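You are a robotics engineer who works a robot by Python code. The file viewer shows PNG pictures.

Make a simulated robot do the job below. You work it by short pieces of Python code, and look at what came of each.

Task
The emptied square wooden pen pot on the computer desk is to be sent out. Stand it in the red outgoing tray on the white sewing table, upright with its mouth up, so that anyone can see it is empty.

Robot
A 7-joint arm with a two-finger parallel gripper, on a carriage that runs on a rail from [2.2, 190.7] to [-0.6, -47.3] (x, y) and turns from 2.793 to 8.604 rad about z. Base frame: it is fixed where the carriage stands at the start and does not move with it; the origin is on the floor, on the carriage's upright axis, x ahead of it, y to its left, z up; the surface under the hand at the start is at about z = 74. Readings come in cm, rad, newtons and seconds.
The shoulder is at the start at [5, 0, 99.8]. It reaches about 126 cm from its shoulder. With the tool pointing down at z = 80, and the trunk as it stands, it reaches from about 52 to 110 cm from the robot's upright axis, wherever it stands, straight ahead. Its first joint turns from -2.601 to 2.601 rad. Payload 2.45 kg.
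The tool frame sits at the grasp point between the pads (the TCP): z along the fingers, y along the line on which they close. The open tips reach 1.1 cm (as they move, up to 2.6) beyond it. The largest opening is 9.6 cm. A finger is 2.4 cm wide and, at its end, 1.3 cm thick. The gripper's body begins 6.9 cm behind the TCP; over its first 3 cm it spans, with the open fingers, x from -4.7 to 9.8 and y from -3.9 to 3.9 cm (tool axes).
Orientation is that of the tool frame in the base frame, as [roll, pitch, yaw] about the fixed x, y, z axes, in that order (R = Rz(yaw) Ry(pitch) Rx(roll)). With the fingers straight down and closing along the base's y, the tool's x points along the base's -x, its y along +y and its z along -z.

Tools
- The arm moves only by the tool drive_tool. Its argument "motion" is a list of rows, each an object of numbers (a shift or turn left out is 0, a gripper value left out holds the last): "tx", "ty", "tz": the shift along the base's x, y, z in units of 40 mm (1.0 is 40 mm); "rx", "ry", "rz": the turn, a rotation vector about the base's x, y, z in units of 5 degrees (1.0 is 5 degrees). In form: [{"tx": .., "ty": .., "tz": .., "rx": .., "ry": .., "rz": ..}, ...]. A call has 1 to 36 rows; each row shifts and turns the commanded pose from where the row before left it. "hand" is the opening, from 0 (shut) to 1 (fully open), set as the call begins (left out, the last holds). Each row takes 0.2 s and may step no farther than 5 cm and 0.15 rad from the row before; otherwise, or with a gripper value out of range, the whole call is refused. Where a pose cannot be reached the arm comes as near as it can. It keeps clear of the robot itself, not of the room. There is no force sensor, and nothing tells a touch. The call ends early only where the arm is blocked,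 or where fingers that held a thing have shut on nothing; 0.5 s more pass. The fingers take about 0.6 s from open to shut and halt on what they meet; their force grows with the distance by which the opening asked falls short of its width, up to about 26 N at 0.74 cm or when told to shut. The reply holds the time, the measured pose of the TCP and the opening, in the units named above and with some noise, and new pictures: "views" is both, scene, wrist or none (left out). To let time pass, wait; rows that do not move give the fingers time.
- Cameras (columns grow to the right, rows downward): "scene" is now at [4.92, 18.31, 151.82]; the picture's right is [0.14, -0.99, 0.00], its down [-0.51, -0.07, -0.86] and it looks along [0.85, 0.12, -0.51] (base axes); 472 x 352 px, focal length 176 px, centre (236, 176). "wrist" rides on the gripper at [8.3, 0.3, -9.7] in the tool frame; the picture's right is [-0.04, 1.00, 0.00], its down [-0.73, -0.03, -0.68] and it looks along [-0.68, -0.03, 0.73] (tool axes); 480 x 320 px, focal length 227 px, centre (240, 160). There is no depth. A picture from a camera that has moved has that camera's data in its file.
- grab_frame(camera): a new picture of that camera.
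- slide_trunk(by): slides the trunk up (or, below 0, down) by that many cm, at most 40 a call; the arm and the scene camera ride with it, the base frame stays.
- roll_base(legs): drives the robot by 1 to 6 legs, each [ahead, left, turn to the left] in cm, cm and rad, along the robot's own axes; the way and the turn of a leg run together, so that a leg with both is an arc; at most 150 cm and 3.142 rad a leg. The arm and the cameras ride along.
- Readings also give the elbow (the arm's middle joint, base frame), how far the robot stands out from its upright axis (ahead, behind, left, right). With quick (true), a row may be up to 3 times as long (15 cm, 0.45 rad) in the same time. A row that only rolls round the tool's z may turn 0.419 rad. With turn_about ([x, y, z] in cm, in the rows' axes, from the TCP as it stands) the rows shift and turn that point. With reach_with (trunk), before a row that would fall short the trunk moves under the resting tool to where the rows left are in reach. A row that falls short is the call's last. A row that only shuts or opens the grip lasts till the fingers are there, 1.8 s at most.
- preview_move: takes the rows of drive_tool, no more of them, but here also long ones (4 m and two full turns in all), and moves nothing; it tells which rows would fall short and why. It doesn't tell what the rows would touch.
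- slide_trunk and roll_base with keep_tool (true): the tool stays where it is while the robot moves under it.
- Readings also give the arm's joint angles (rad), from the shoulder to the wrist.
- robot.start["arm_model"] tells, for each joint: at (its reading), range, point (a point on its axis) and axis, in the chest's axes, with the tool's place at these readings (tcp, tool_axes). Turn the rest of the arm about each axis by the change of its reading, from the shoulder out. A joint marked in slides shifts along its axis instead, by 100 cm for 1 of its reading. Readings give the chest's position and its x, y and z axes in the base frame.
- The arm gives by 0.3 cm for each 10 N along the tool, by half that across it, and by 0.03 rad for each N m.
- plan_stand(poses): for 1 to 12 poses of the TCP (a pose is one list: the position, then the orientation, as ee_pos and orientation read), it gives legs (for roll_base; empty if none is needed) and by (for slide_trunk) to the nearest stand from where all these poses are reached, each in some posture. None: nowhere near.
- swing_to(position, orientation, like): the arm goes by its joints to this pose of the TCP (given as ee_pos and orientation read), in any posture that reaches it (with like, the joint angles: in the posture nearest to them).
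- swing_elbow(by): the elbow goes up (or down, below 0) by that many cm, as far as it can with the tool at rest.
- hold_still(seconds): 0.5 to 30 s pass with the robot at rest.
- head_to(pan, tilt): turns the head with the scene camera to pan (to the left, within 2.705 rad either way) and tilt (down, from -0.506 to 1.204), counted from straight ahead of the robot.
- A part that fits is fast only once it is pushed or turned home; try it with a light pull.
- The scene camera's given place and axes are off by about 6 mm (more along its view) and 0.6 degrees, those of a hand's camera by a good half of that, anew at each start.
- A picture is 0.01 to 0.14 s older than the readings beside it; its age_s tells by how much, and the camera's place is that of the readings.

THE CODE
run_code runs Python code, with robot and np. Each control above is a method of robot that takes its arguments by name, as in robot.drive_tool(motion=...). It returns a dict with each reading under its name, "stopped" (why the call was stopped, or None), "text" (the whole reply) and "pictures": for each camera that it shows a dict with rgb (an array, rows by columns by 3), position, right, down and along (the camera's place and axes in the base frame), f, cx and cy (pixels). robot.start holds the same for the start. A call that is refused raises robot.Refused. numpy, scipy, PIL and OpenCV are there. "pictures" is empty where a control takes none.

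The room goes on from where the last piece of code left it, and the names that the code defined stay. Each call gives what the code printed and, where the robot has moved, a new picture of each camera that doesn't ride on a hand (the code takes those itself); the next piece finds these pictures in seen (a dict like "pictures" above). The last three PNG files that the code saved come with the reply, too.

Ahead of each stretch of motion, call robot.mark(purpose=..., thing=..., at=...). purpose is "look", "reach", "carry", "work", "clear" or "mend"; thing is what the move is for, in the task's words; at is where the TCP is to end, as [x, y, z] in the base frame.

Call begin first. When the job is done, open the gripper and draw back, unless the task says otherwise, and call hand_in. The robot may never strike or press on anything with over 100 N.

Request:
begin()

```text
The code runs in /workdir/runs/start0.
t: 0.0
ee_pos: [65.82, -2.99, 103.75]
orientation: [-3.141, 0.002, -3.142]
gripper_width: 9.64
joint angles: [0.049, 1.97, 0.101, 0.101, 0.0, -1.97, -0.049]
elbow: [56.62, -2.75, 121.58]
trunk travel left (down, up): [-50.3, 20.7]
robot x, y, heading: [-0.09, -0.17, -0.004]
stands out: [70.6, 26.7, 211.8, 68.4]
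chest position: [-0.0, -0.03, 99.85]
chest axes: [[1.0, 0.0, 0.0], [0.0, 1.0, 0.0], [0.0, 0.0, 1.0]]
head pan, tilt: [0.138, 0.539]
at 0 s; pictures: scene
```

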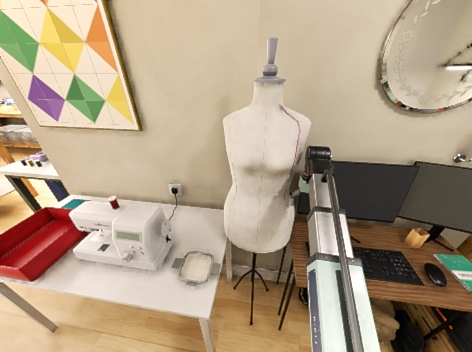

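```python
import pprint
from PIL import Image
s=robot.start
for k,v in s.items():
    if k!='pictures': print(k, ':', v)
for k,v in s['pictures'].items():
    print(k,{a:b for a,b in v.items() if a!='rgb'})
def save(p,name,scale=3):
    im=Image.fromarray(np.asarray(p['rgb']).astype(np.uint8))
    im=im.resize((im.width*scale,im.height*scale),Image.LANCZOS); im.save(name)
r=robot.grab_frame(camera='scene'); save(r['pictures']['scene'],'s0.png')
s0=r['pictures']['scene']
r=robot.grab_frame(camera='wrist'); save(r['pictures']['wrist'],'w0.png',2)
print(r['text'])
print([m for m in dir(robot) if not m.startswith('_')])
```

```text
stopped : None
text : t: 0.0
ee_pos: [65.82, -2.99, 103.75]
orientation: [-3.141, 0.002, -3.142]
gripper_width: 9.64
joint angles: [0.049, 1.97, 0.101, 0.101, 0.0, -1.97, -0.049]
elbow: [56.62, -2.75, 121.58]
trunk travel left (down, up): [-50.3, 20.7]
robot x, y, heading: [-0.09, -0.17, -0.004]
stands out: [70.6, 26.7, 211.8, 68.4]
chest position: [-0.0, -0.03, 99.85]
chest axes: [[1.0, 0.0, 0.0], [0.0, 1.0, 0.0], [0.0, 0.0, 1.0]]
head pan, tilt: [0.138, 0.539]
t : 0.0
ee_pos : [65.82, -2.99, 103.75]
orientation : [-3.141, 0.002, -3.142]
gripper_width : 9.64
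joint angles : [0.049, 1.97, 0.101, 0.101, 0.0, -1.97, -0.049]
elbow : [56.62, -2.75, 121.58]
trunk travel left (down, up) : [-50.3, 20.7]
robot x, y, heading : [-0.09, -0.17, -0.004]
stands out : [70.6, 26.7, 211.8, 68.4]
chest position : [-0.0, -0.03, 99.85]
chest axes : [[1.0, 0.0, 0.0], [0.0, 1.0, 0.0], [0.0, 0.0, 1.0]]
head pan, tilt : [0.138, 0.539]
arm_model : {'at': [0.04957, 1.9703, 0.10088, 0.10088, 0.0, -1.97013, -0.04957], 'range': [[-2.56563, 2.56563], [0.66323, 2.40855], [0.0, 0.29671], [0.0, 0.29671], [-2.86234, 2.86234], [-2.00713, 2.00713], [-3.00197, 3.00197]], 'point': [[5.0, 0.0, -13.0], [5.0, 0.0, 0.0], [45.56, -2.01, 17.14], [56.68, -2.56, 21.84], [56.68, -2.56, 21.84], [65.88, -3.02, 25.73], [65.88, -3.02, 19.23]], 'axis': [[0.0, 0.0, -1.0], [-0.0495, -0.9988, 0.0], [0.9201, -0.0456, 0.3889], [0.9201, -0.0456, 0.3889], [0.9201, -0.0456, 0.3889], [-0.0495, -0.9988, 0.0], [0.0001, 0.0, -1.0]], 'slides': [False, False, True, True, False, False, False], 'tcp': [65.88, -3.02, 4.07], 'tool_axes': [[-1.0, 0.0, -0.0001], [0.0, 1.0, 0.0], [0.0001, 0.0, -1.0]]}
scene {'position': array([  4.92,  18.31, 151.82]), 'right': array([ 0.1374, -0.9905,  0.    ]), 'down': array([-0.5092, -0.0706, -0.8578]), 'along': array([ 0.8496,  0.1179, -0.5141]), 'f': 176.3, 'cx': 236.0, 'cy': 176.0, 'age_s': 0.045}
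wrist {'position': array([ 57.6 ,  -2.77, 113.51]), 'right': array([ 0.0395,  0.9992, -0.0011]), 'down': array([ 0.7334, -0.0282,  0.6791]), 'along': array([ 0.6786, -0.0277, -0.734 ]), 'f': 226.6, 'cx': 240.0, 'cy': 160.0, 'age_s': 0.027}
taken
['Refused', 'start']
at 0 s; pictures: s0.png, w0.png
```

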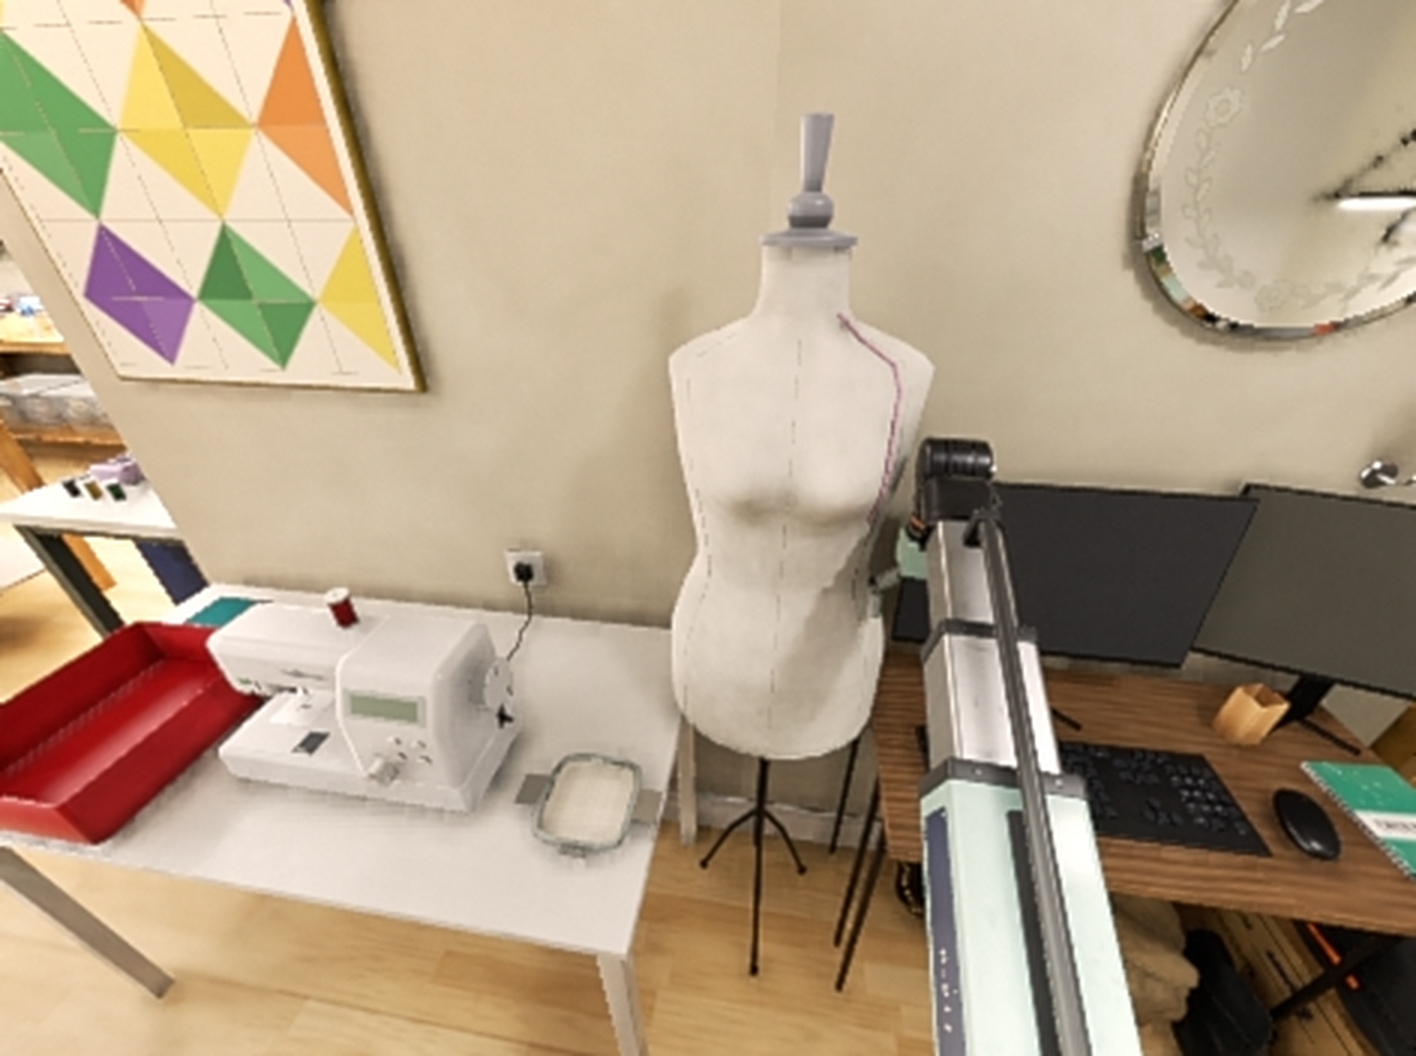

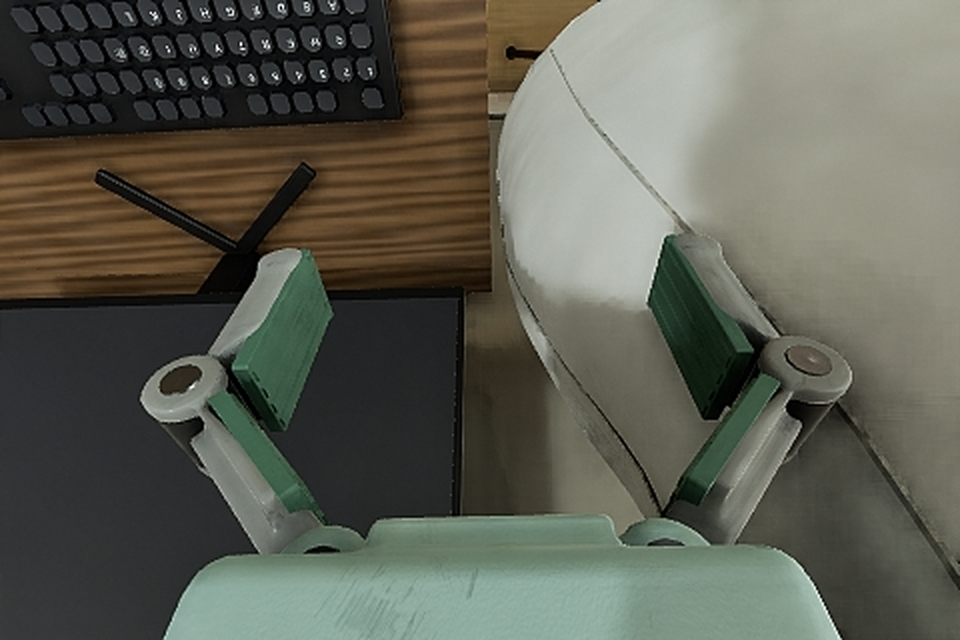

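```python
def ray(p,u,v):
    d=np.array(p['along'])+np.array(p['right'])*(u-p['cx'])/p['f']+np.array(p['down'])*(v-p['cy'])/p['f']
    return np.array(p['position']),d/np.linalg.norm(d)
def onz(p,u,v,z):
    o,d=ray(p,u,v); return o+d*(z-o[2])/d[2]
def proj(p,X):
    d=np.array(X,float)-np.array(p['position']); z=d@np.array(p['along'])
    return np.stack([p['cx']+p['f']*(d@np.array(p['right']))/z,p['cy']+p['f']*(d@np.array(p['down']))/z],-1)
def crop(p,box,name,scale=10):
    im=Image.fromarray(np.asarray(p['rgb']).astype(np.uint8)).crop(box)
    im.resize((im.width*scale,im.height*scale),Image.BICUBIC).save(name)
print(onz(s0,413,244,74), onz(s0,35,245,74))
robot.mark(purpose='look',thing='square wooden pen pot',at=[65.8,-3,103.8])
r=robot.head_to(pan=-0.70,tilt=0.62); print(r['text'])
s1=r['pictures']['scene']; save(s1,'s1.png')
crop(s1,(186,126,286,226),'c1.png',10)
```

```text
[ 77.78370124 -64.9258804   74.        ] [ 50.1253788  129.98553685  74.        ]
t: 1.6
ee_pos: [65.82, -2.99, 103.75]
orientation: [-3.141, 0.002, -3.142]
gripper_width: 9.64
joint angles: [0.049, 1.97, 0.101, 0.101, 0.0, -1.97, -0.049]
elbow: [56.62, -2.75, 121.58]
trunk travel left (down, up): [-50.3, 20.7]
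robot x, y, heading: [-0.09, -0.17, -0.004]
stands out: [70.6, 26.7, 211.8, 68.4]
chest position: [-0.0, -0.03, 99.85]
chest axes: [[1.0, 0.0, 0.0], [0.0, 1.0, 0.0], [0.0, 0.0, 1.0]]
head pan, tilt: [-0.698, 0.62]
at 2 s; pictures: scene, s1.png, c1.png
```

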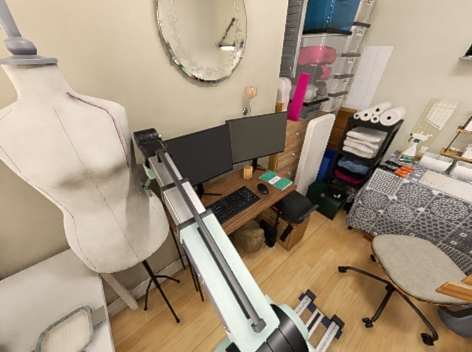

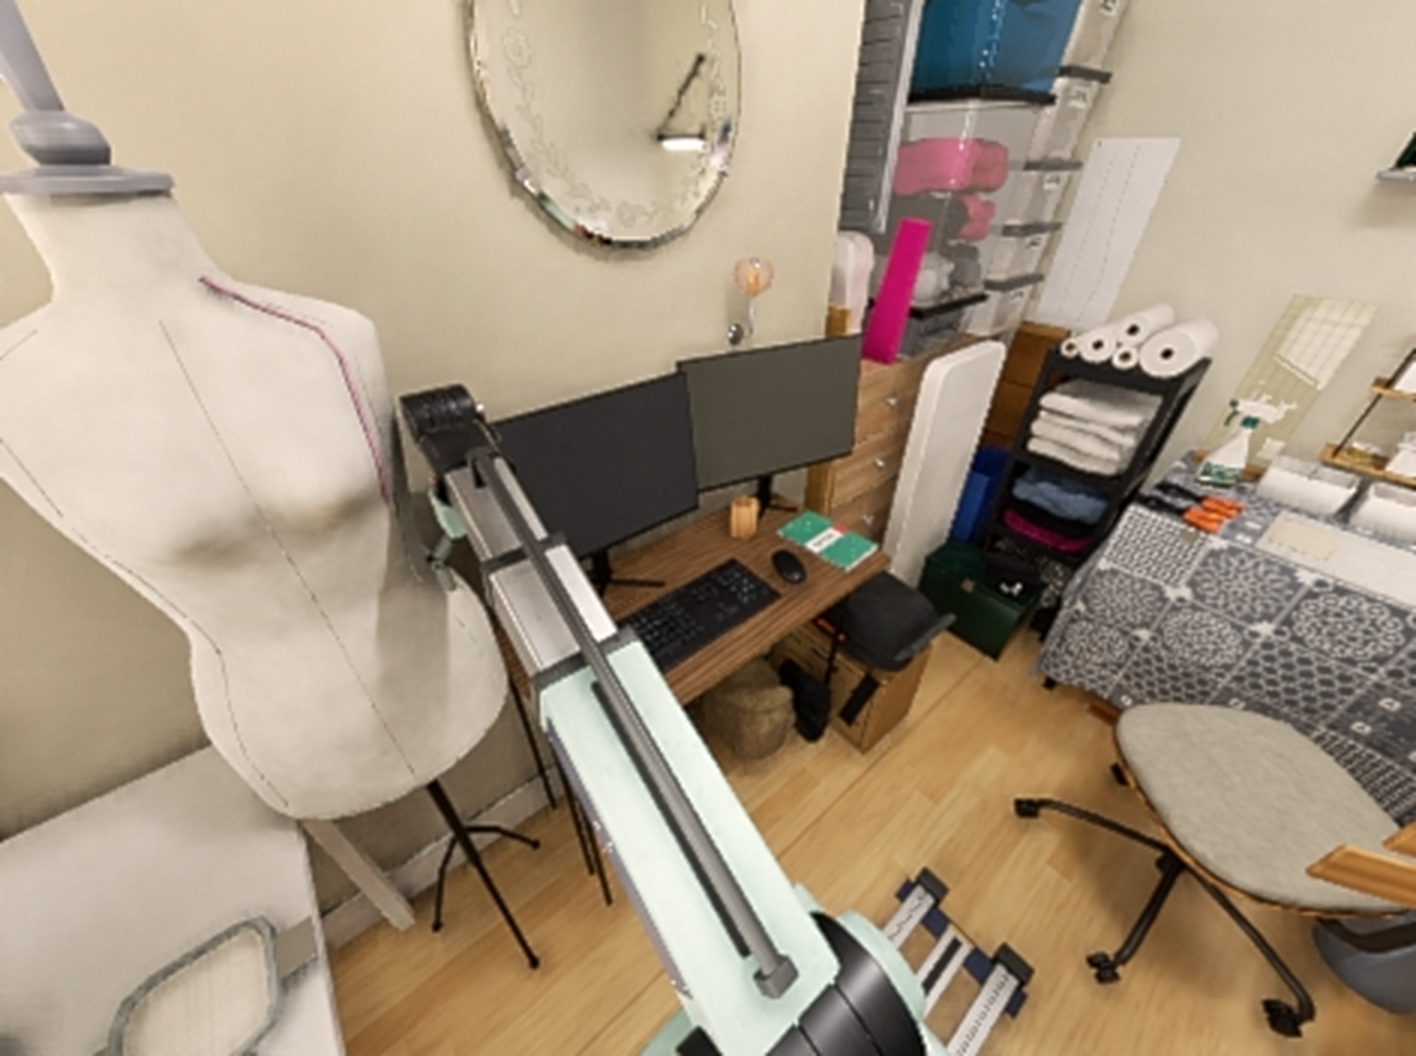

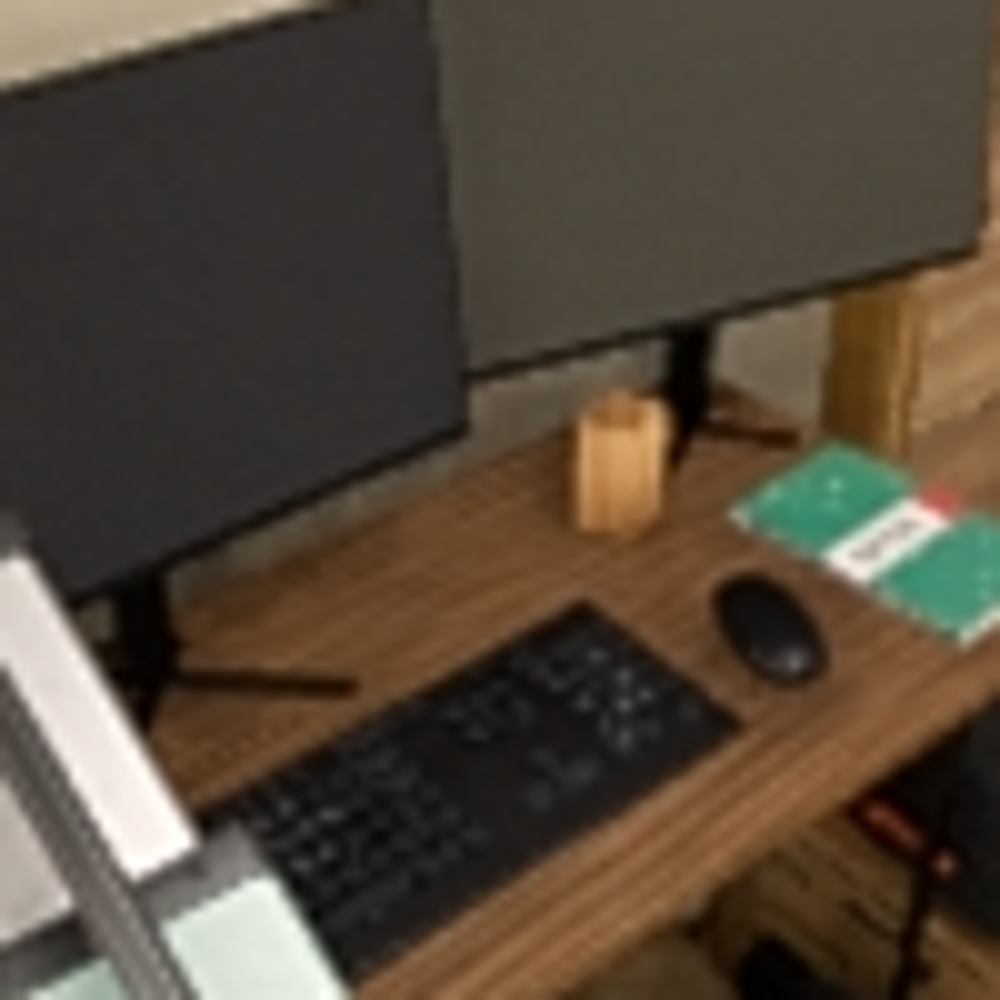

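```python
def avg(cam,n=8):
    ps=[robot.grab_frame(camera=cam)['pictures'][cam] for i in range(n)]
    p=dict(ps[-1]); p['rgb']=np.mean([np.asarray(q['rgb'],float) for q in ps],0).round().astype(np.uint8)
    for k in ('position','right','down','along'): p[k]=np.mean([q[k] for q in ps],0)
    return p
s1=avg('scene')
print({a:b for a,b in s1.items() if a!='rgb'})
crop(s1,(228,152,268,192),'c1.png',24)
crop(s0,(395,218,435,258),'c0.png',24)
for n,(u,v) in dict(potbase1=(243.7,179),potbase2=(249.8,180),potbase3=(252,177.5),kb1=(244.5,186),kb2=(260,198),mouse=(263,189)).items(): print(n,onz(s1,u,v,74))
```

```text
{'position': array([  2.59,  11.05, 151.07]), 'right': array([-0.6428, -0.7661,  0.    ]), 'down': array([-0.4453,  0.3736, -0.8137]), 'along': array([ 0.6233, -0.523 , -0.5813]), 'f': 176.3, 'cx': 236.0, 'cy': 176.0, 'age_s': 0.037}
potbase1 [ 78.68898121 -60.1869386   74.        ]
potbase2 [ 74.92081191 -62.77262655  74.        ]
potbase3 [ 76.11602262 -66.16741614  74.        ]
kb1 [ 72.24061441 -55.12387298  74.        ]
kb2 [ 56.79173553 -54.488436    74.        ]
mouse [ 61.7199229 -62.592251   74.       ]
at 2 s; pictures: c1.png, c0.png
```

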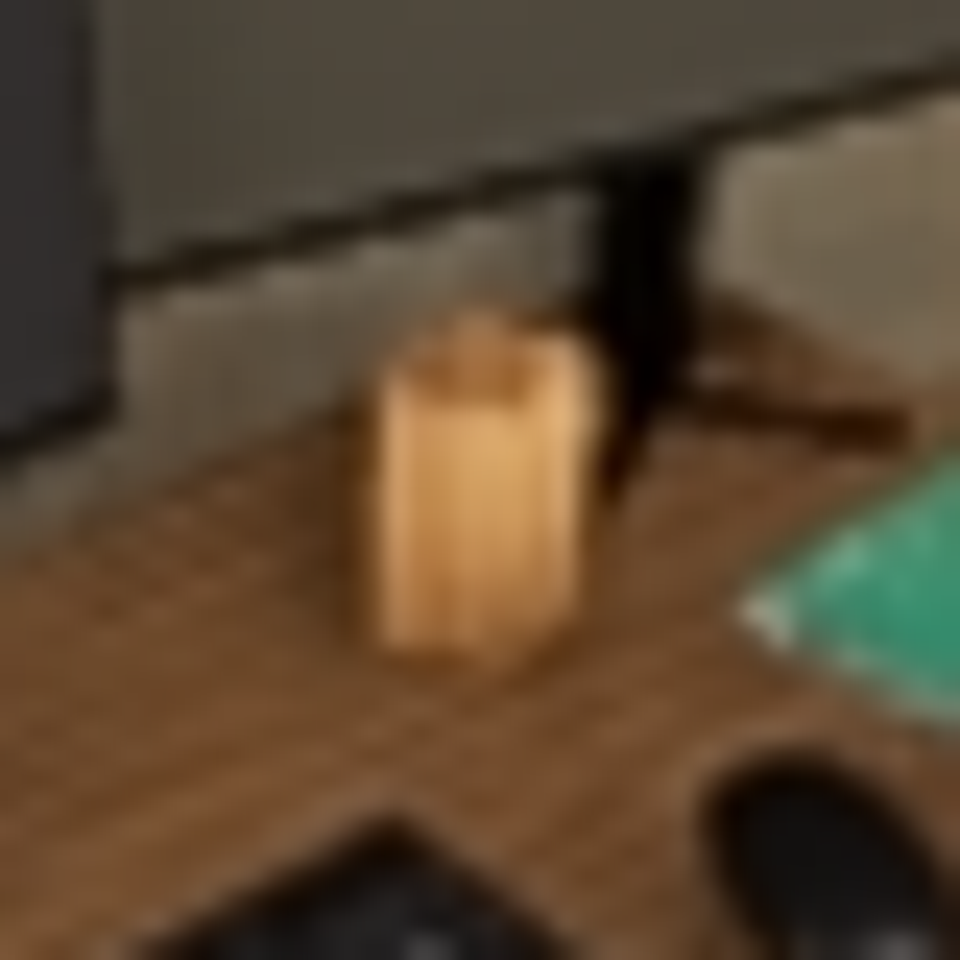

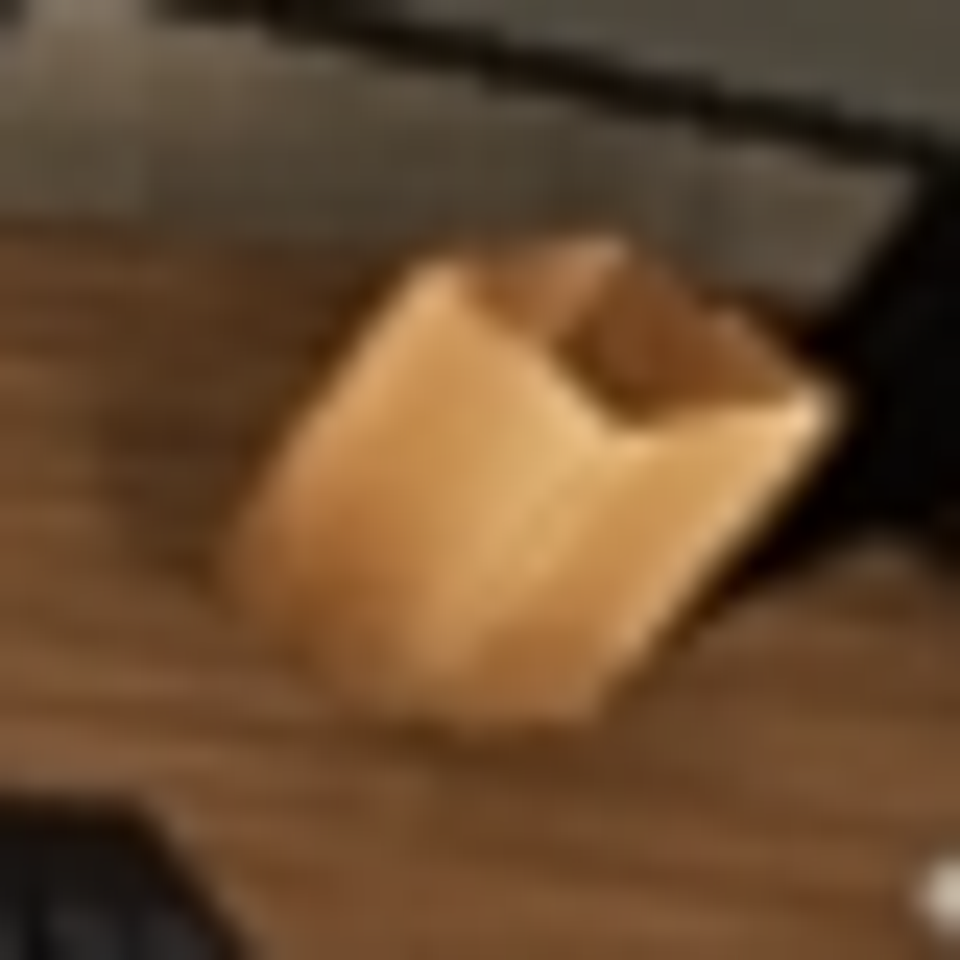

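```python
from scipy.optimize import least_squares
from scipy.spatial.transform import Rotation as Rot
def corners(q,z0=74):
    x,y,a,w,h=q
    c,s_=np.cos(a),np.sin(a)
    P=[np.array([x+c*i*w/2-s_*j*w/2,y+s_*i*w/2+c*j*w/2]) for i,j in ((1,1),(1,-1),(-1,-1),(-1,1))] # left, back, right, front
    return np.array([[*p,z0+h] for p in P]+[[*p,z0] for p in P])
obs=[(s0,{0:(430,262),1:(620,235),2:(840,398),3:(625,440),4:(215,580),7:(420,735),6:(595,715)},(395,218)),
     (s1,{0:(385,375),1:(480,310),2:(595,345),3:(520,415),4:(385,650),7:(505,680),6:(575,620)},(228,152))]
def res(q):
    C=corners(q);o=[]
    for p,d,off in obs:
        for i,uv in d.items(): o+=list(proj(p,C[i])-(np.array(uv)/24+off))
    return o
f=least_squares(res,[78,-64,0.5,5.5,9]); print(f.x,np.round(f.fun,1))
robot.mark(purpose='look',thing='red outgoing tray',at=[65.8,-3,103.8])
r=robot.head_to(pan=1.05,tilt=0.62)
s2=avg('scene',4); save(s2,'s2.png')
print({a:b for a,b in s2.items() if a!='rgb'})
```

```text
[ 77.25408995 -63.74917978   0.26966643   4.39678407   9.58718399] [-0.1 -0.1 -0.3  0.2 -0.2  0.3  0.8 -0.5 -0.5 -0.6 -0.9  0.1 -0.6 -0.1
  0.8 -0.1  0.1 -0.1  0.6  0.3  0.6  0.2  0.4 -0.6  0.6  0.2  0.7 -0.2]
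{'position': array([1.0000e-01, 2.5030e+01, 1.5107e+02]), 'right': array([ 0.868 , -0.4966,  0.    ]), 'down': array([-0.2886, -0.5045, -0.8137]), 'along': array([ 0.4041,  0.7063, -0.5813]), 'f': 176.3, 'cx': 236.0, 'cy': 176.0, 'age_s': 0.039}
at 4 s; pictures: scene, s2.png
```

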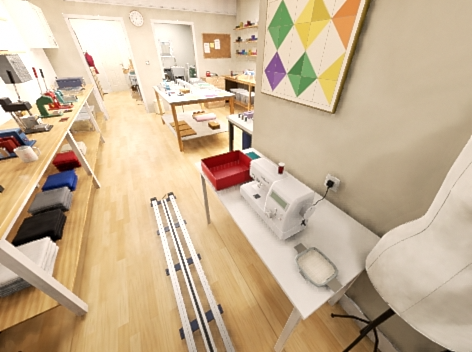

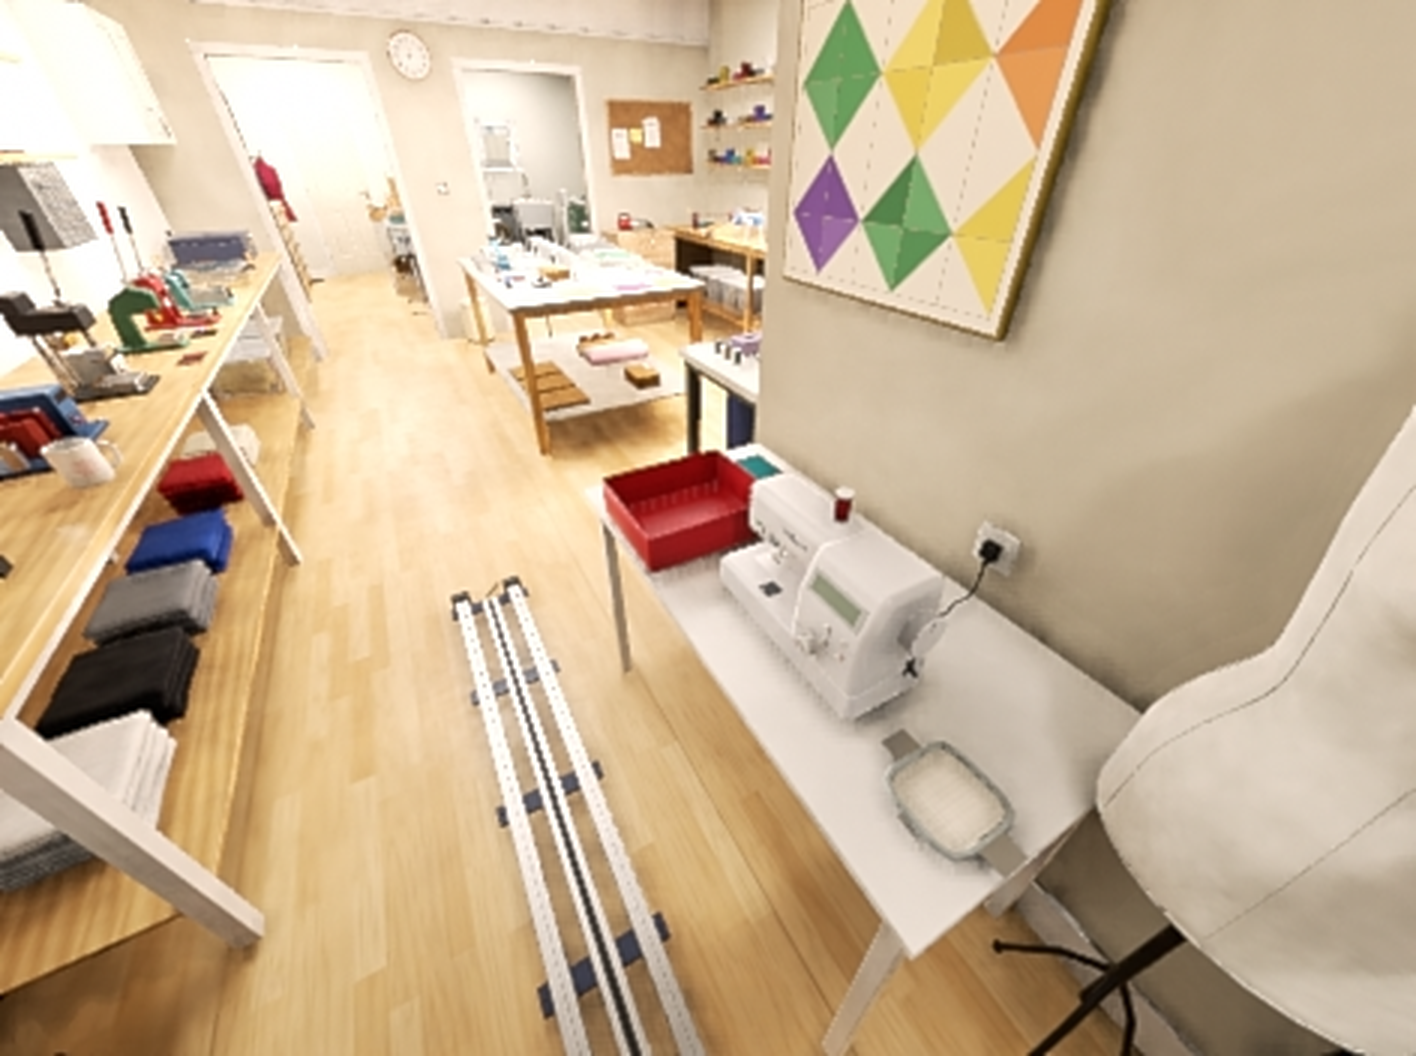

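```python
w0=avg('wrist',3)
def tri(*obs):
    A=np.zeros((3,3));b=np.zeros(3)
    for p,u,v in obs:
        o,d=ray(p,u,v);M=np.eye(3)-np.outer(d,d);A+=M;b+=M@o
    X=np.linalg.solve(A,b)
    return X.round(1),[ (proj(p,X)-(u,v)).round(1) for p,u,v in obs]
print('L stand hub (wrist)',onz(w0,120,125,76))
print('L stand hub (s1)',onz(s1,201,193.5,76))
print('R stand hub (s1)',onz(s1,255,169,76))
print('kb corner wrist',onz(w0,201,59,74.5))
print('L mon lower right',tri((s0,1183/3,666/3),(s1,232.8,169.2)))
print('L mon upper right',tri((s0,1257/3,499/3),(s1,685/3,372/3)))
print('R mon upper left',tri((s0,1248/3,484/3),(s1,678/3,361/3)))
# lower edge of left monitor: intersect wrist plane with scene ray
o,d1=ray(w0,0,150);_,d2=ray(w0,232,144);n=np.cross(d1,d2)
for p,u,v in ((s0,1183/3,666/3),(s1,232.8,169.2),(s0,900/3,640/3),(s1,193,186)):
    oo,dd=ray(p,u,v);print('edge',oo+dd*((o-oo)@n)/(dd@n))
print('form feet',[onz(s0,u/3,v/3,0).round() for u,v in((704,865),(803,872),(753,973))],[onz(s1,u/3,v/3,0).round() for u,v in((437,930),(537,845),(535,965))])
print('table corners',[onz(s2,u/3,v/3,74).round() for u,v in((912,958),(588,492),(757,445))],[onz(s0,u/3,v/3,74).round() for u,v in((625,953),(212,585))])
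print('table leg',onz(s2,626/3,670/3,0),onz(s0,165/3,995/3,0))
print('tray',[onz(s2,u/3,v/3,z).round() for u,v,z in((652,573,74),(645,540,83),(603,478,83),(718,450,83))])
```

```text
L stand hub (wrist) [ 81.96076028 -27.49701956  76.        ]
L stand hub (s1) [ 82.72163062 -26.80138327  76.        ]
R stand hub (s1) [ 80.7658862  -73.78403472  76.        ]
kb corner wrist [70.58140225 -9.81572986 74.5       ]
L mon lower right (array([ 70.7, -43.6,  93.9]), [array([-0.1,  0.4]), array([-0. , -0.3])])
L mon upper right (array([ 79. , -47.5, 117.8]), [array([-0.1,  0.2]), array([-0. , -0.1])])
R mon upper left (array([ 84.4, -50. , 117.8]), [array([ 0.1, -0.2]), array([0. , 0.2])])
edge [ 78.15658897 -50.56289817  87.49427602]
edge [ 78.52532713 -49.90672246  87.03804737]
edge [79.09503683 -5.73437678 86.63069841]
edge [ 76.84402078 -19.93303531  89.34554267]
form feet [array([80., 30.,  0.]), array([82.,  3.,  0.]), array([58., 15.,  0.])] [array([80., 30.,  0.]), array([82.,  4.,  0.]), array([59., 15.,  0.])]
table corners [array([31., 32., 74.]), array([ 33., 150.,  74.]), array([ 90., 151.,  74.])] [array([32., 32., 74.]), array([ 90., 152.,  74.])]
table leg [ 36.37554905 147.40325155   0.        ] [ 35.83683287 146.36447739   0.        ]
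tray [array([ 34., 110.,  74.]), array([ 33., 111.,  83.]), array([ 35., 140.,  83.]), array([ 68., 139.,  83.])]
at 4 s; pictures: none, as the robot has not moved
```

```python
for z in (85,87,89,91):
    print(z,'R mon low edge',[onz(s1,u,v,z).round(1) for u,v in((232.8,164),(248,160.3),(853/3,452/3))],[onz(s0,u/3,v/3,z).round(1) for u,v in((1195,652),(1410,697))])
for z in (115,118,121):
    print(z,'R mon top edge',[onz(s1,u/3,v/3,z).round(1) for u,v in((678,361),(862,335))])
crop(s2,(190,140,270,200),'c2.png',14)
crop(s0,(0,195,100,290),'c0.png',10)
crop(s1,(215,100,305,200),'c1.png',10)
```

```text
85 R mon low edge [array([ 86.2, -56.1,  85. ]), array([ 83. , -67.9,  85. ]), array([  75.3, -100.9,   85. ])] [array([ 85. , -57.4,  85. ]), array([ 78.6, -85.1,  85. ])]
87 R mon low edge [array([ 83.6, -54.1,  87. ]), array([ 80.6, -65.6,  87. ]), array([ 73.1, -97.5,  87. ])] [array([ 82.6, -55.2,  87. ]), array([ 76.4, -82. ,  87. ])]
89 R mon low edge [array([ 81.1, -52. ,  89. ]), array([ 78.1, -63.2,  89. ]), array([ 70.9, -94.1,  89. ])] [array([ 80.2, -52.9,  89. ]), array([ 74.2, -78.9,  89. ])]
91 R mon low edge [array([ 78.6, -50. ,  91. ]), array([ 75.7, -60.8,  91. ]), array([ 68.7, -90.7,  91. ])] [array([ 77.8, -50.6,  91. ]), array([ 72. , -75.8,  91. ])]
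115 R mon top edge [array([ 91.6, -55.4, 115. ]), array([  78.5, -100.9,  115. ])]
118 R mon top edge [array([ 84.2, -49.9, 118. ]), array([ 72.2, -91.6, 118. ])]
121 R mon top edge [array([ 76.8, -44.3, 121. ]), array([ 65.9, -82.3, 121. ])]
at 4 s; pictures: c2.png, c0.png, c1.png
```

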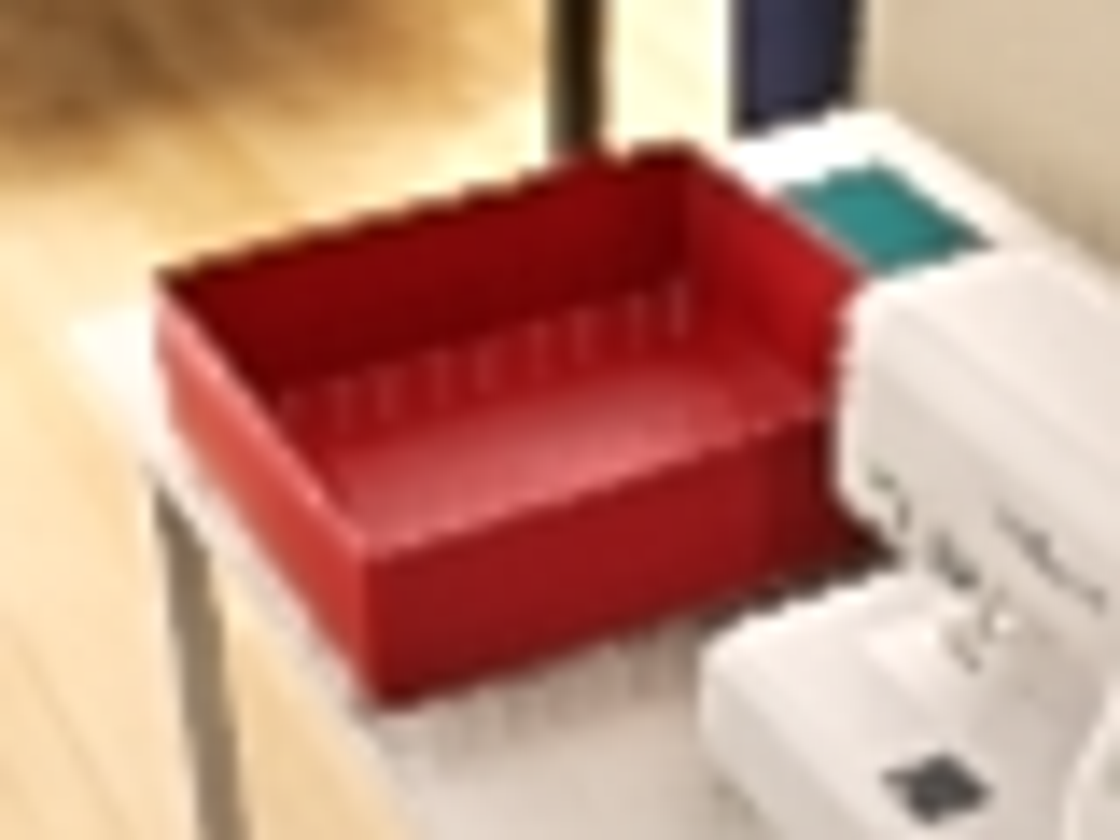

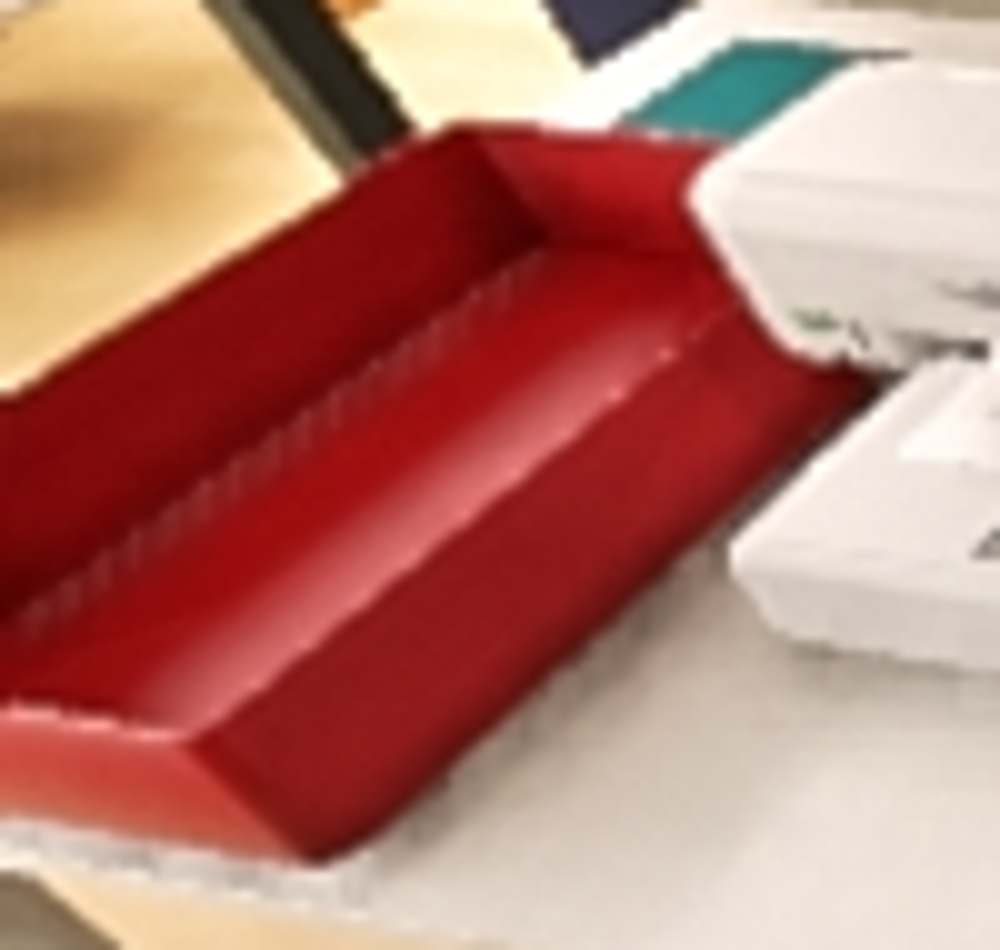

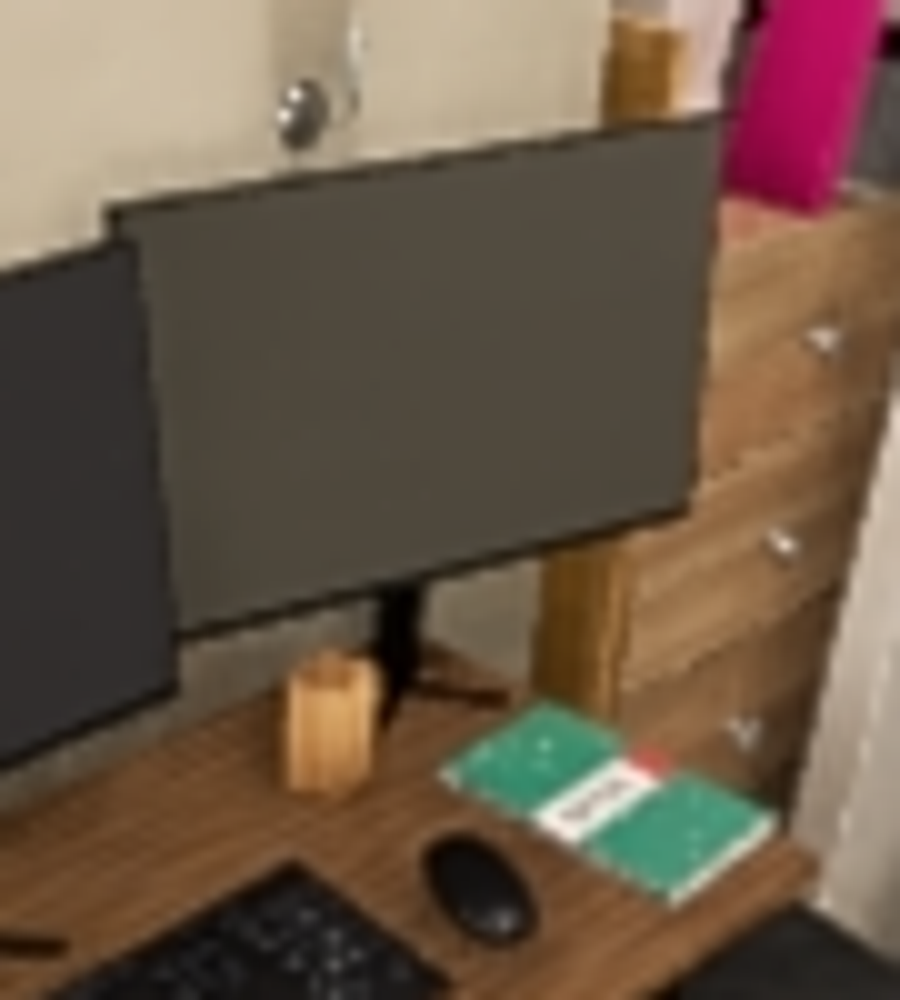

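```python
from scipy.interpolate import CubicSpline, PchipInterpolator
def Rtool(head,tilt_deg):
    t=np.radians(tilt_deg); h=np.array([np.cos(head),np.sin(head),0]); up=np.array([0,0,1.])
    z=h*np.sin(t)-up*np.cos(t); y=np.array([-np.sin(head),np.cos(head),0]); x=np.cross(y,z)
    return Rot.from_matrix(np.stack([x,y,z],1))
cur={'p':np.array(r['ee_pos']),'R':Rot.from_euler('xyz',r['orientation'])}
def upd(r):
    cur['p']=np.array(r['ee_pos']);cur['R']=Rot.from_euler('xyz',r['orientation']);cur['r']=r
def rows_to(wps,n,start=None,ease=0.6):
    p0,R0=start if start else (cur['p'],cur['R'])
    P=np.array([p0]+[w[0] for w in wps],float); V=np.array([np.zeros(3)]+[(w[1]*R0.inv()).as_rotvec() for w in wps])
    d=np.r_[0,np.cumsum(np.hypot(np.linalg.norm(np.diff(P,axis=0),axis=1),15*np.linalg.norm(np.diff(V,axis=0),axis=1)))]
    fp=PchipInterpolator(d,P);fv=PchipInterpolator(d,V)
    t=np.linspace(0,1,n+1); s=d[-1]*((1-ease)*t+ease*(3*t**2-2*t**3))
    PP=fp(s);RR=Rot.from_rotvec(fv(s))
    rows=[]
    for i in range(n):
        a=(PP[i+1]-PP[i])/4; b=np.degrees((RR[i+1]*RR[i].inv()).as_rotvec())/5
        rows.append(dict(zip(('tx','ty','tz','rx','ry','rz'),map(float,[*a,*b]))))
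    return rows
A=([63,-45,98],Rtool(0.05,27)); B=([67,-67,86],Rtool(0.3,45)); G=([76.3,-64,81],Rtool(0.3,45))
print(robot.preview_move(motion=rows_to([A,B,G],30))['text'])
```

```text
every row is in reach
at 4 s; pictures: scene
```

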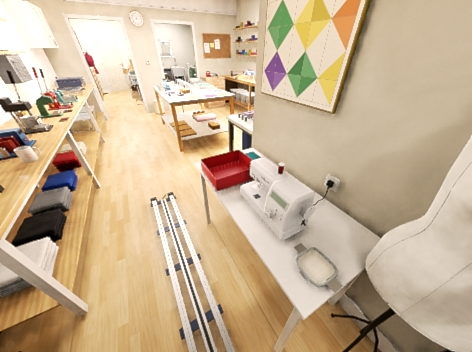

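```python
robot.mark(purpose='look',thing='square wooden pen pot',at=[65.8,-3,103.8])
r=robot.head_to(pan=-0.15,tilt=0.55); upd(r)
A=([64,-50,96],Rtool(0.05,28))
robot.mark(purpose='reach',thing='square wooden pen pot',at=A[0])
r=robot.drive_tool(motion=rows_to([A],16),hand=1.0); upd(r); print(r['text'])
w1=avg('wrist',6); s3=avg('scene',6); save(w1,'w1.png',3); save(s3,'s3.png',3)
```

```text
t: 9.2
ee_pos: [64.06, -49.79, 95.93]
orientation: [3.137, 0.484, -3.09]
gripper_width: 9.64
joint angles: [0.801, 1.787, 0.129, 0.129, 0.363, -1.463, -0.833]
elbow: [47.18, -43.42, 113.15]
joints allow a turn about the tool's z of: [3.84, -2.094]
trunk travel left (down, up): [-50.3, 20.7]
robot x, y, heading: [-0.09, -0.17, -0.004]
stands out: [65.9, 26.7, 211.8, 68.4]
chest position: [-0.0, -0.03, 99.85]
chest axes: [[1.0, 0.0, 0.0], [0.0, 1.0, 0.0], [0.0, 0.0, 1.0]]
head pan, tilt: [-0.15, 0.548]
at 9 s; pictures: scene, w1.png, s3.png
```

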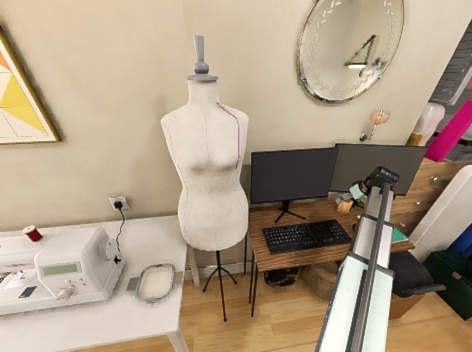

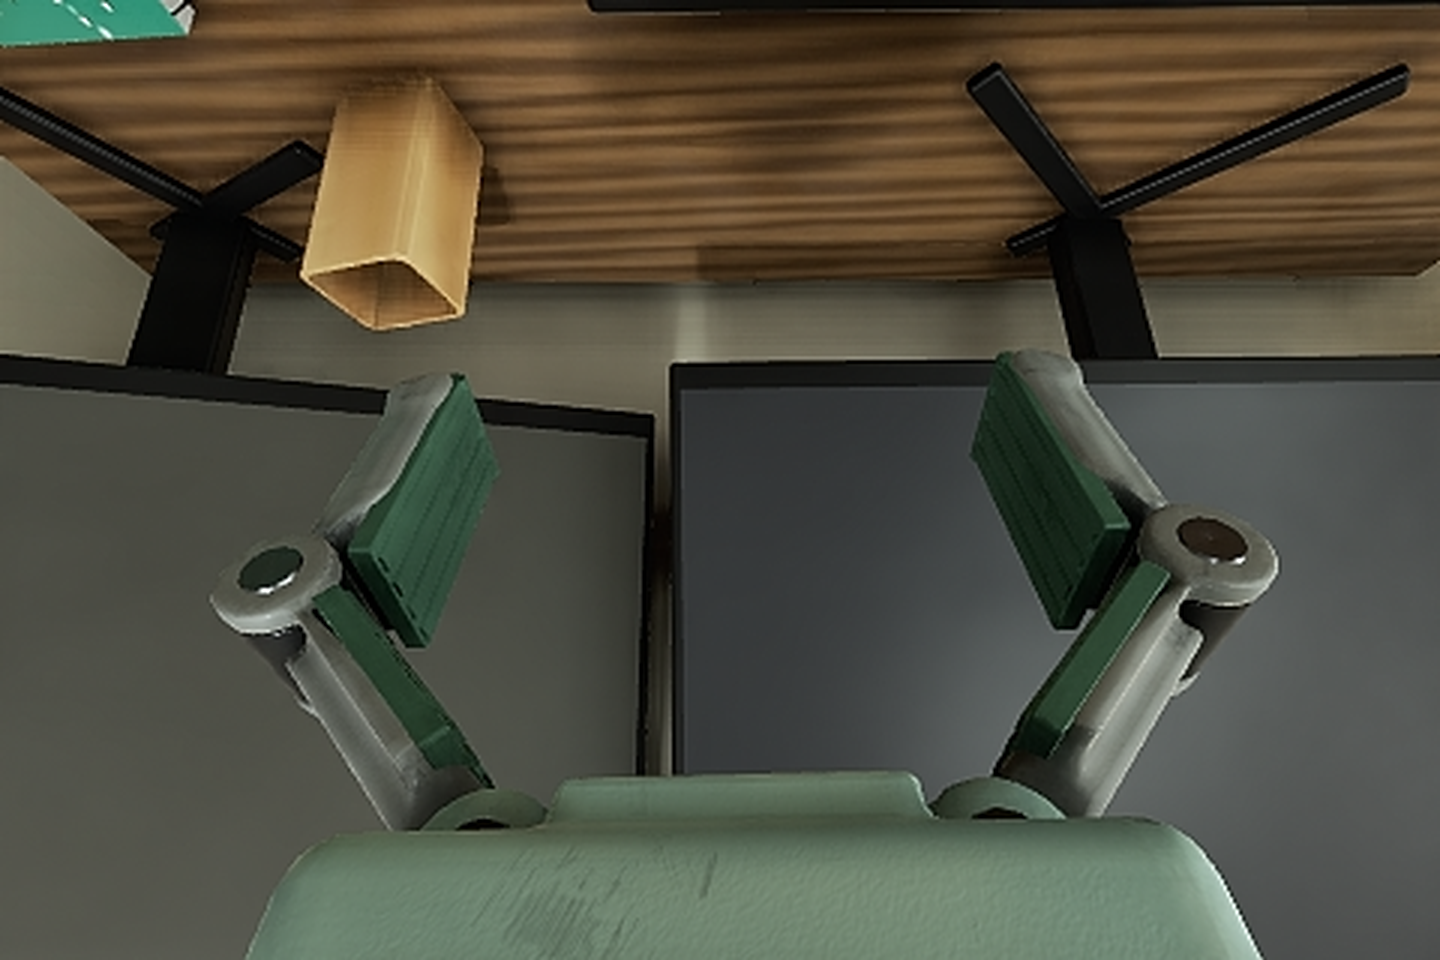

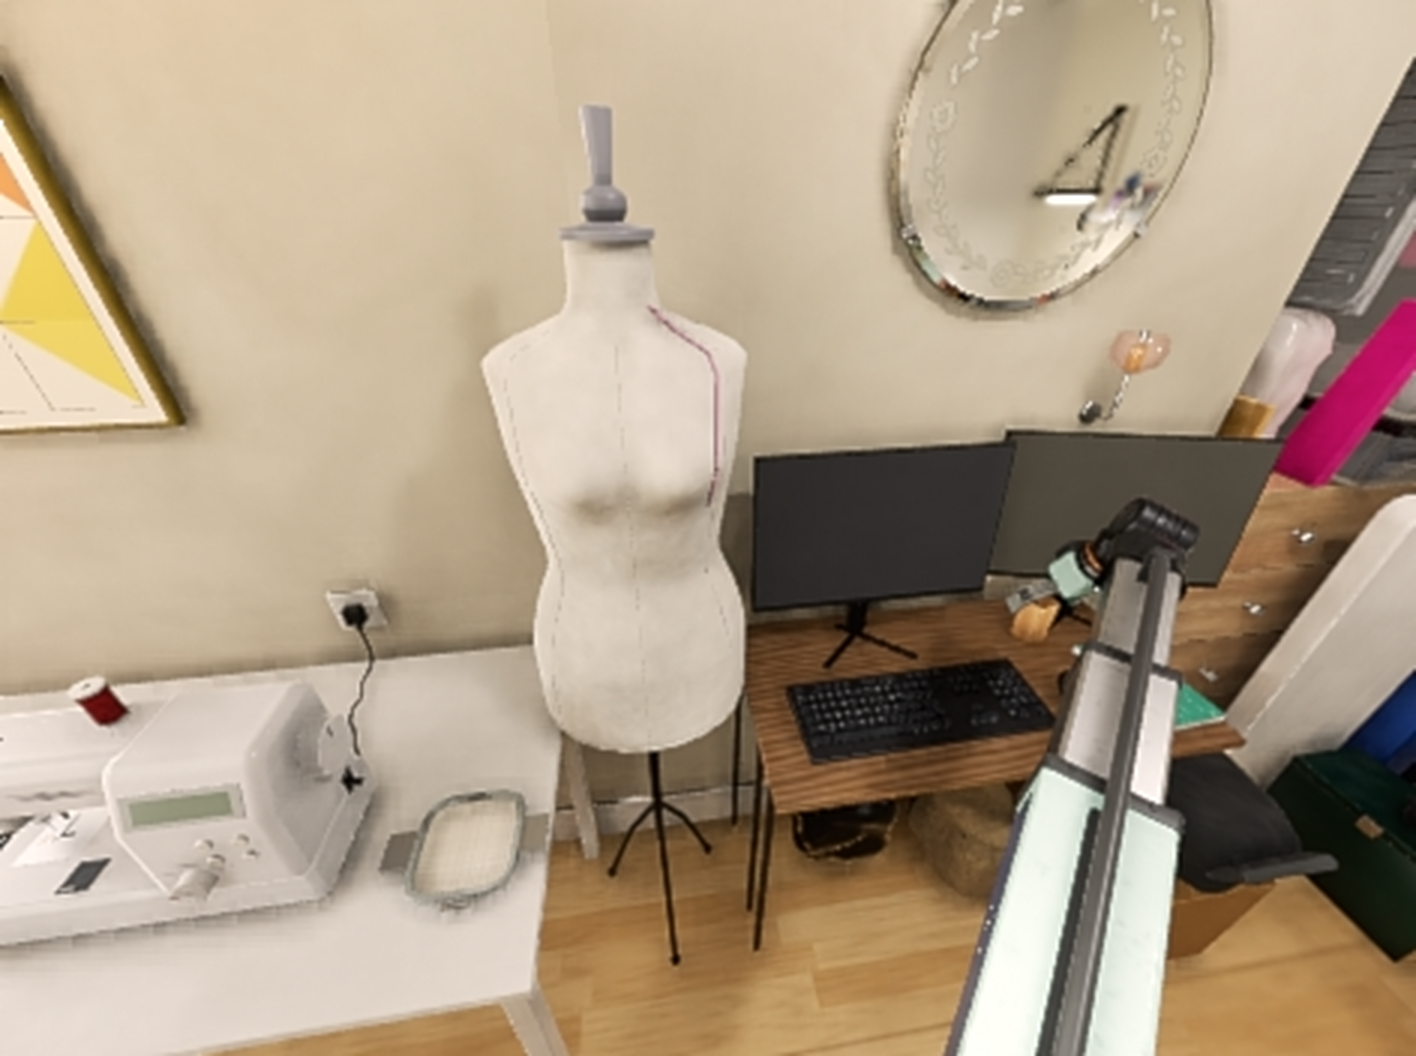

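```python
crop(w1,(80,10,190,120),'c1.png',9)
print({a:b for a,b in w1.items() if a!='rgb'})
ow={0:(466,317),1:(378,333),2:(298,272),3:(405,253),4:(485,147),7:(428,70),6:(337,92)}
def res(q):
    C=corners(q[:5],q[5]);o=[]
    for p,d,off in obs:
        for i,uv in d.items(): o+=list(0.5*(proj(p,C[i])-(np.array(uv)/24+off)))
    for i,uv in ow.items(): o+=list(proj(w1,C[i])-np.array(uv)/3)
    return o
f=least_squares(res,[78,-64,0.3,5,9,74]); print(f.x,np.round(f.fun,1))
print('L mon lower right',tri((s0,1183/3,666/3),(s1,232.8,169.2),(w1,670/3,364/3),(s3,984/3,591/3)))
print('R mon lower left',onz(w1,654/3,415/3,89))
o,d1=ray(w1,0,353/3);_,d2=ray(w1,654/3,415/3);n=np.cross(d1,d2)
for p,u,v in ((s1,232.8,164),(s1,248,160.3),(s1,853/3,452/3),(s0,1195/3,652/3),(s0,1410/3,697/3)):
    oo,dd=ray(p,u,v);print('edge',oo+dd*((o-oo)@n)/(dd@n))
print('foot tip',onz(w1,300/3,143/3,74.5),'hub',onz(w1,205/3,210/3,76))
print('L foot tips',tri((w1,985/3,78/3),(w0,50,88)),tri((w1,1405/3,80/3),(w0,154,84)))
print('kb corner',onz(w1,592/3,12/3,75))
```

```text
{'position': array([ 52.27, -50.23, 100.54]), 'right': array([-0.0159,  0.9997,  0.0209]), 'down': array([ 0.3338, -0.0143,  0.9425]), 'along': array([ 0.9425,  0.0219, -0.3335]), 'f': 226.6, 'cx': 240.0, 'cy': 160.0, 'age_s': 0.031}
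[ 76.76766306 -63.42263083   0.23701187   4.52000009   9.49872924
  73.99006977] [-0.2  0.3 -0.1  0.5 -0.   0.7  0.2  0.2 -0.4 -0.1 -0.6  0.4 -0.2  0.5
  0.4  0.2  0.2  0.2  0.5  0.5  0.3  0.4  0.2 -0.1  0.3  0.4  0.5  0.2
  0.1  0.3 -0.3 -0.5  0.3 -0.  -1.7  0.2  0.5  1.1  0.7 -0.2  0.6 -0.3]
L mon lower right (array([ 79.9, -51.8,  85.5]), [array([-1.3,  0.5]), array([0.9, 0. ]), array([-0.4,  3. ]), array([-0.3, -0.2])])
R mon lower left [ 76.99925113 -52.23059285  89.        ]
edge [ 88.87535994 -58.27689585  82.85969464]
edge [ 85.35123487 -70.26944415  83.05986919]
edge [  78.80646109 -106.27556698   81.81587865]
edge [ 85.9073531  -58.32422856  84.21091083]
edge [ 80.72029314 -88.01654509  83.08903084]
foot tip [ 77.45246219 -69.06944311  74.5       ] hub [ 80.1432875  -74.97676876  76.        ]
L foot tips (array([ 74.3, -37.8,  74.5]), [array([-0.8,  1.8]), array([ 0.1, -1.2])]) (array([ 74.5, -18.9,  74.4]), [array([-0.9,  1.1]), array([ 0.1, -0.7])])
kb corner [ 70.8029325  -54.28230824  75.        ]
at 9 s; pictures: c1.png
```

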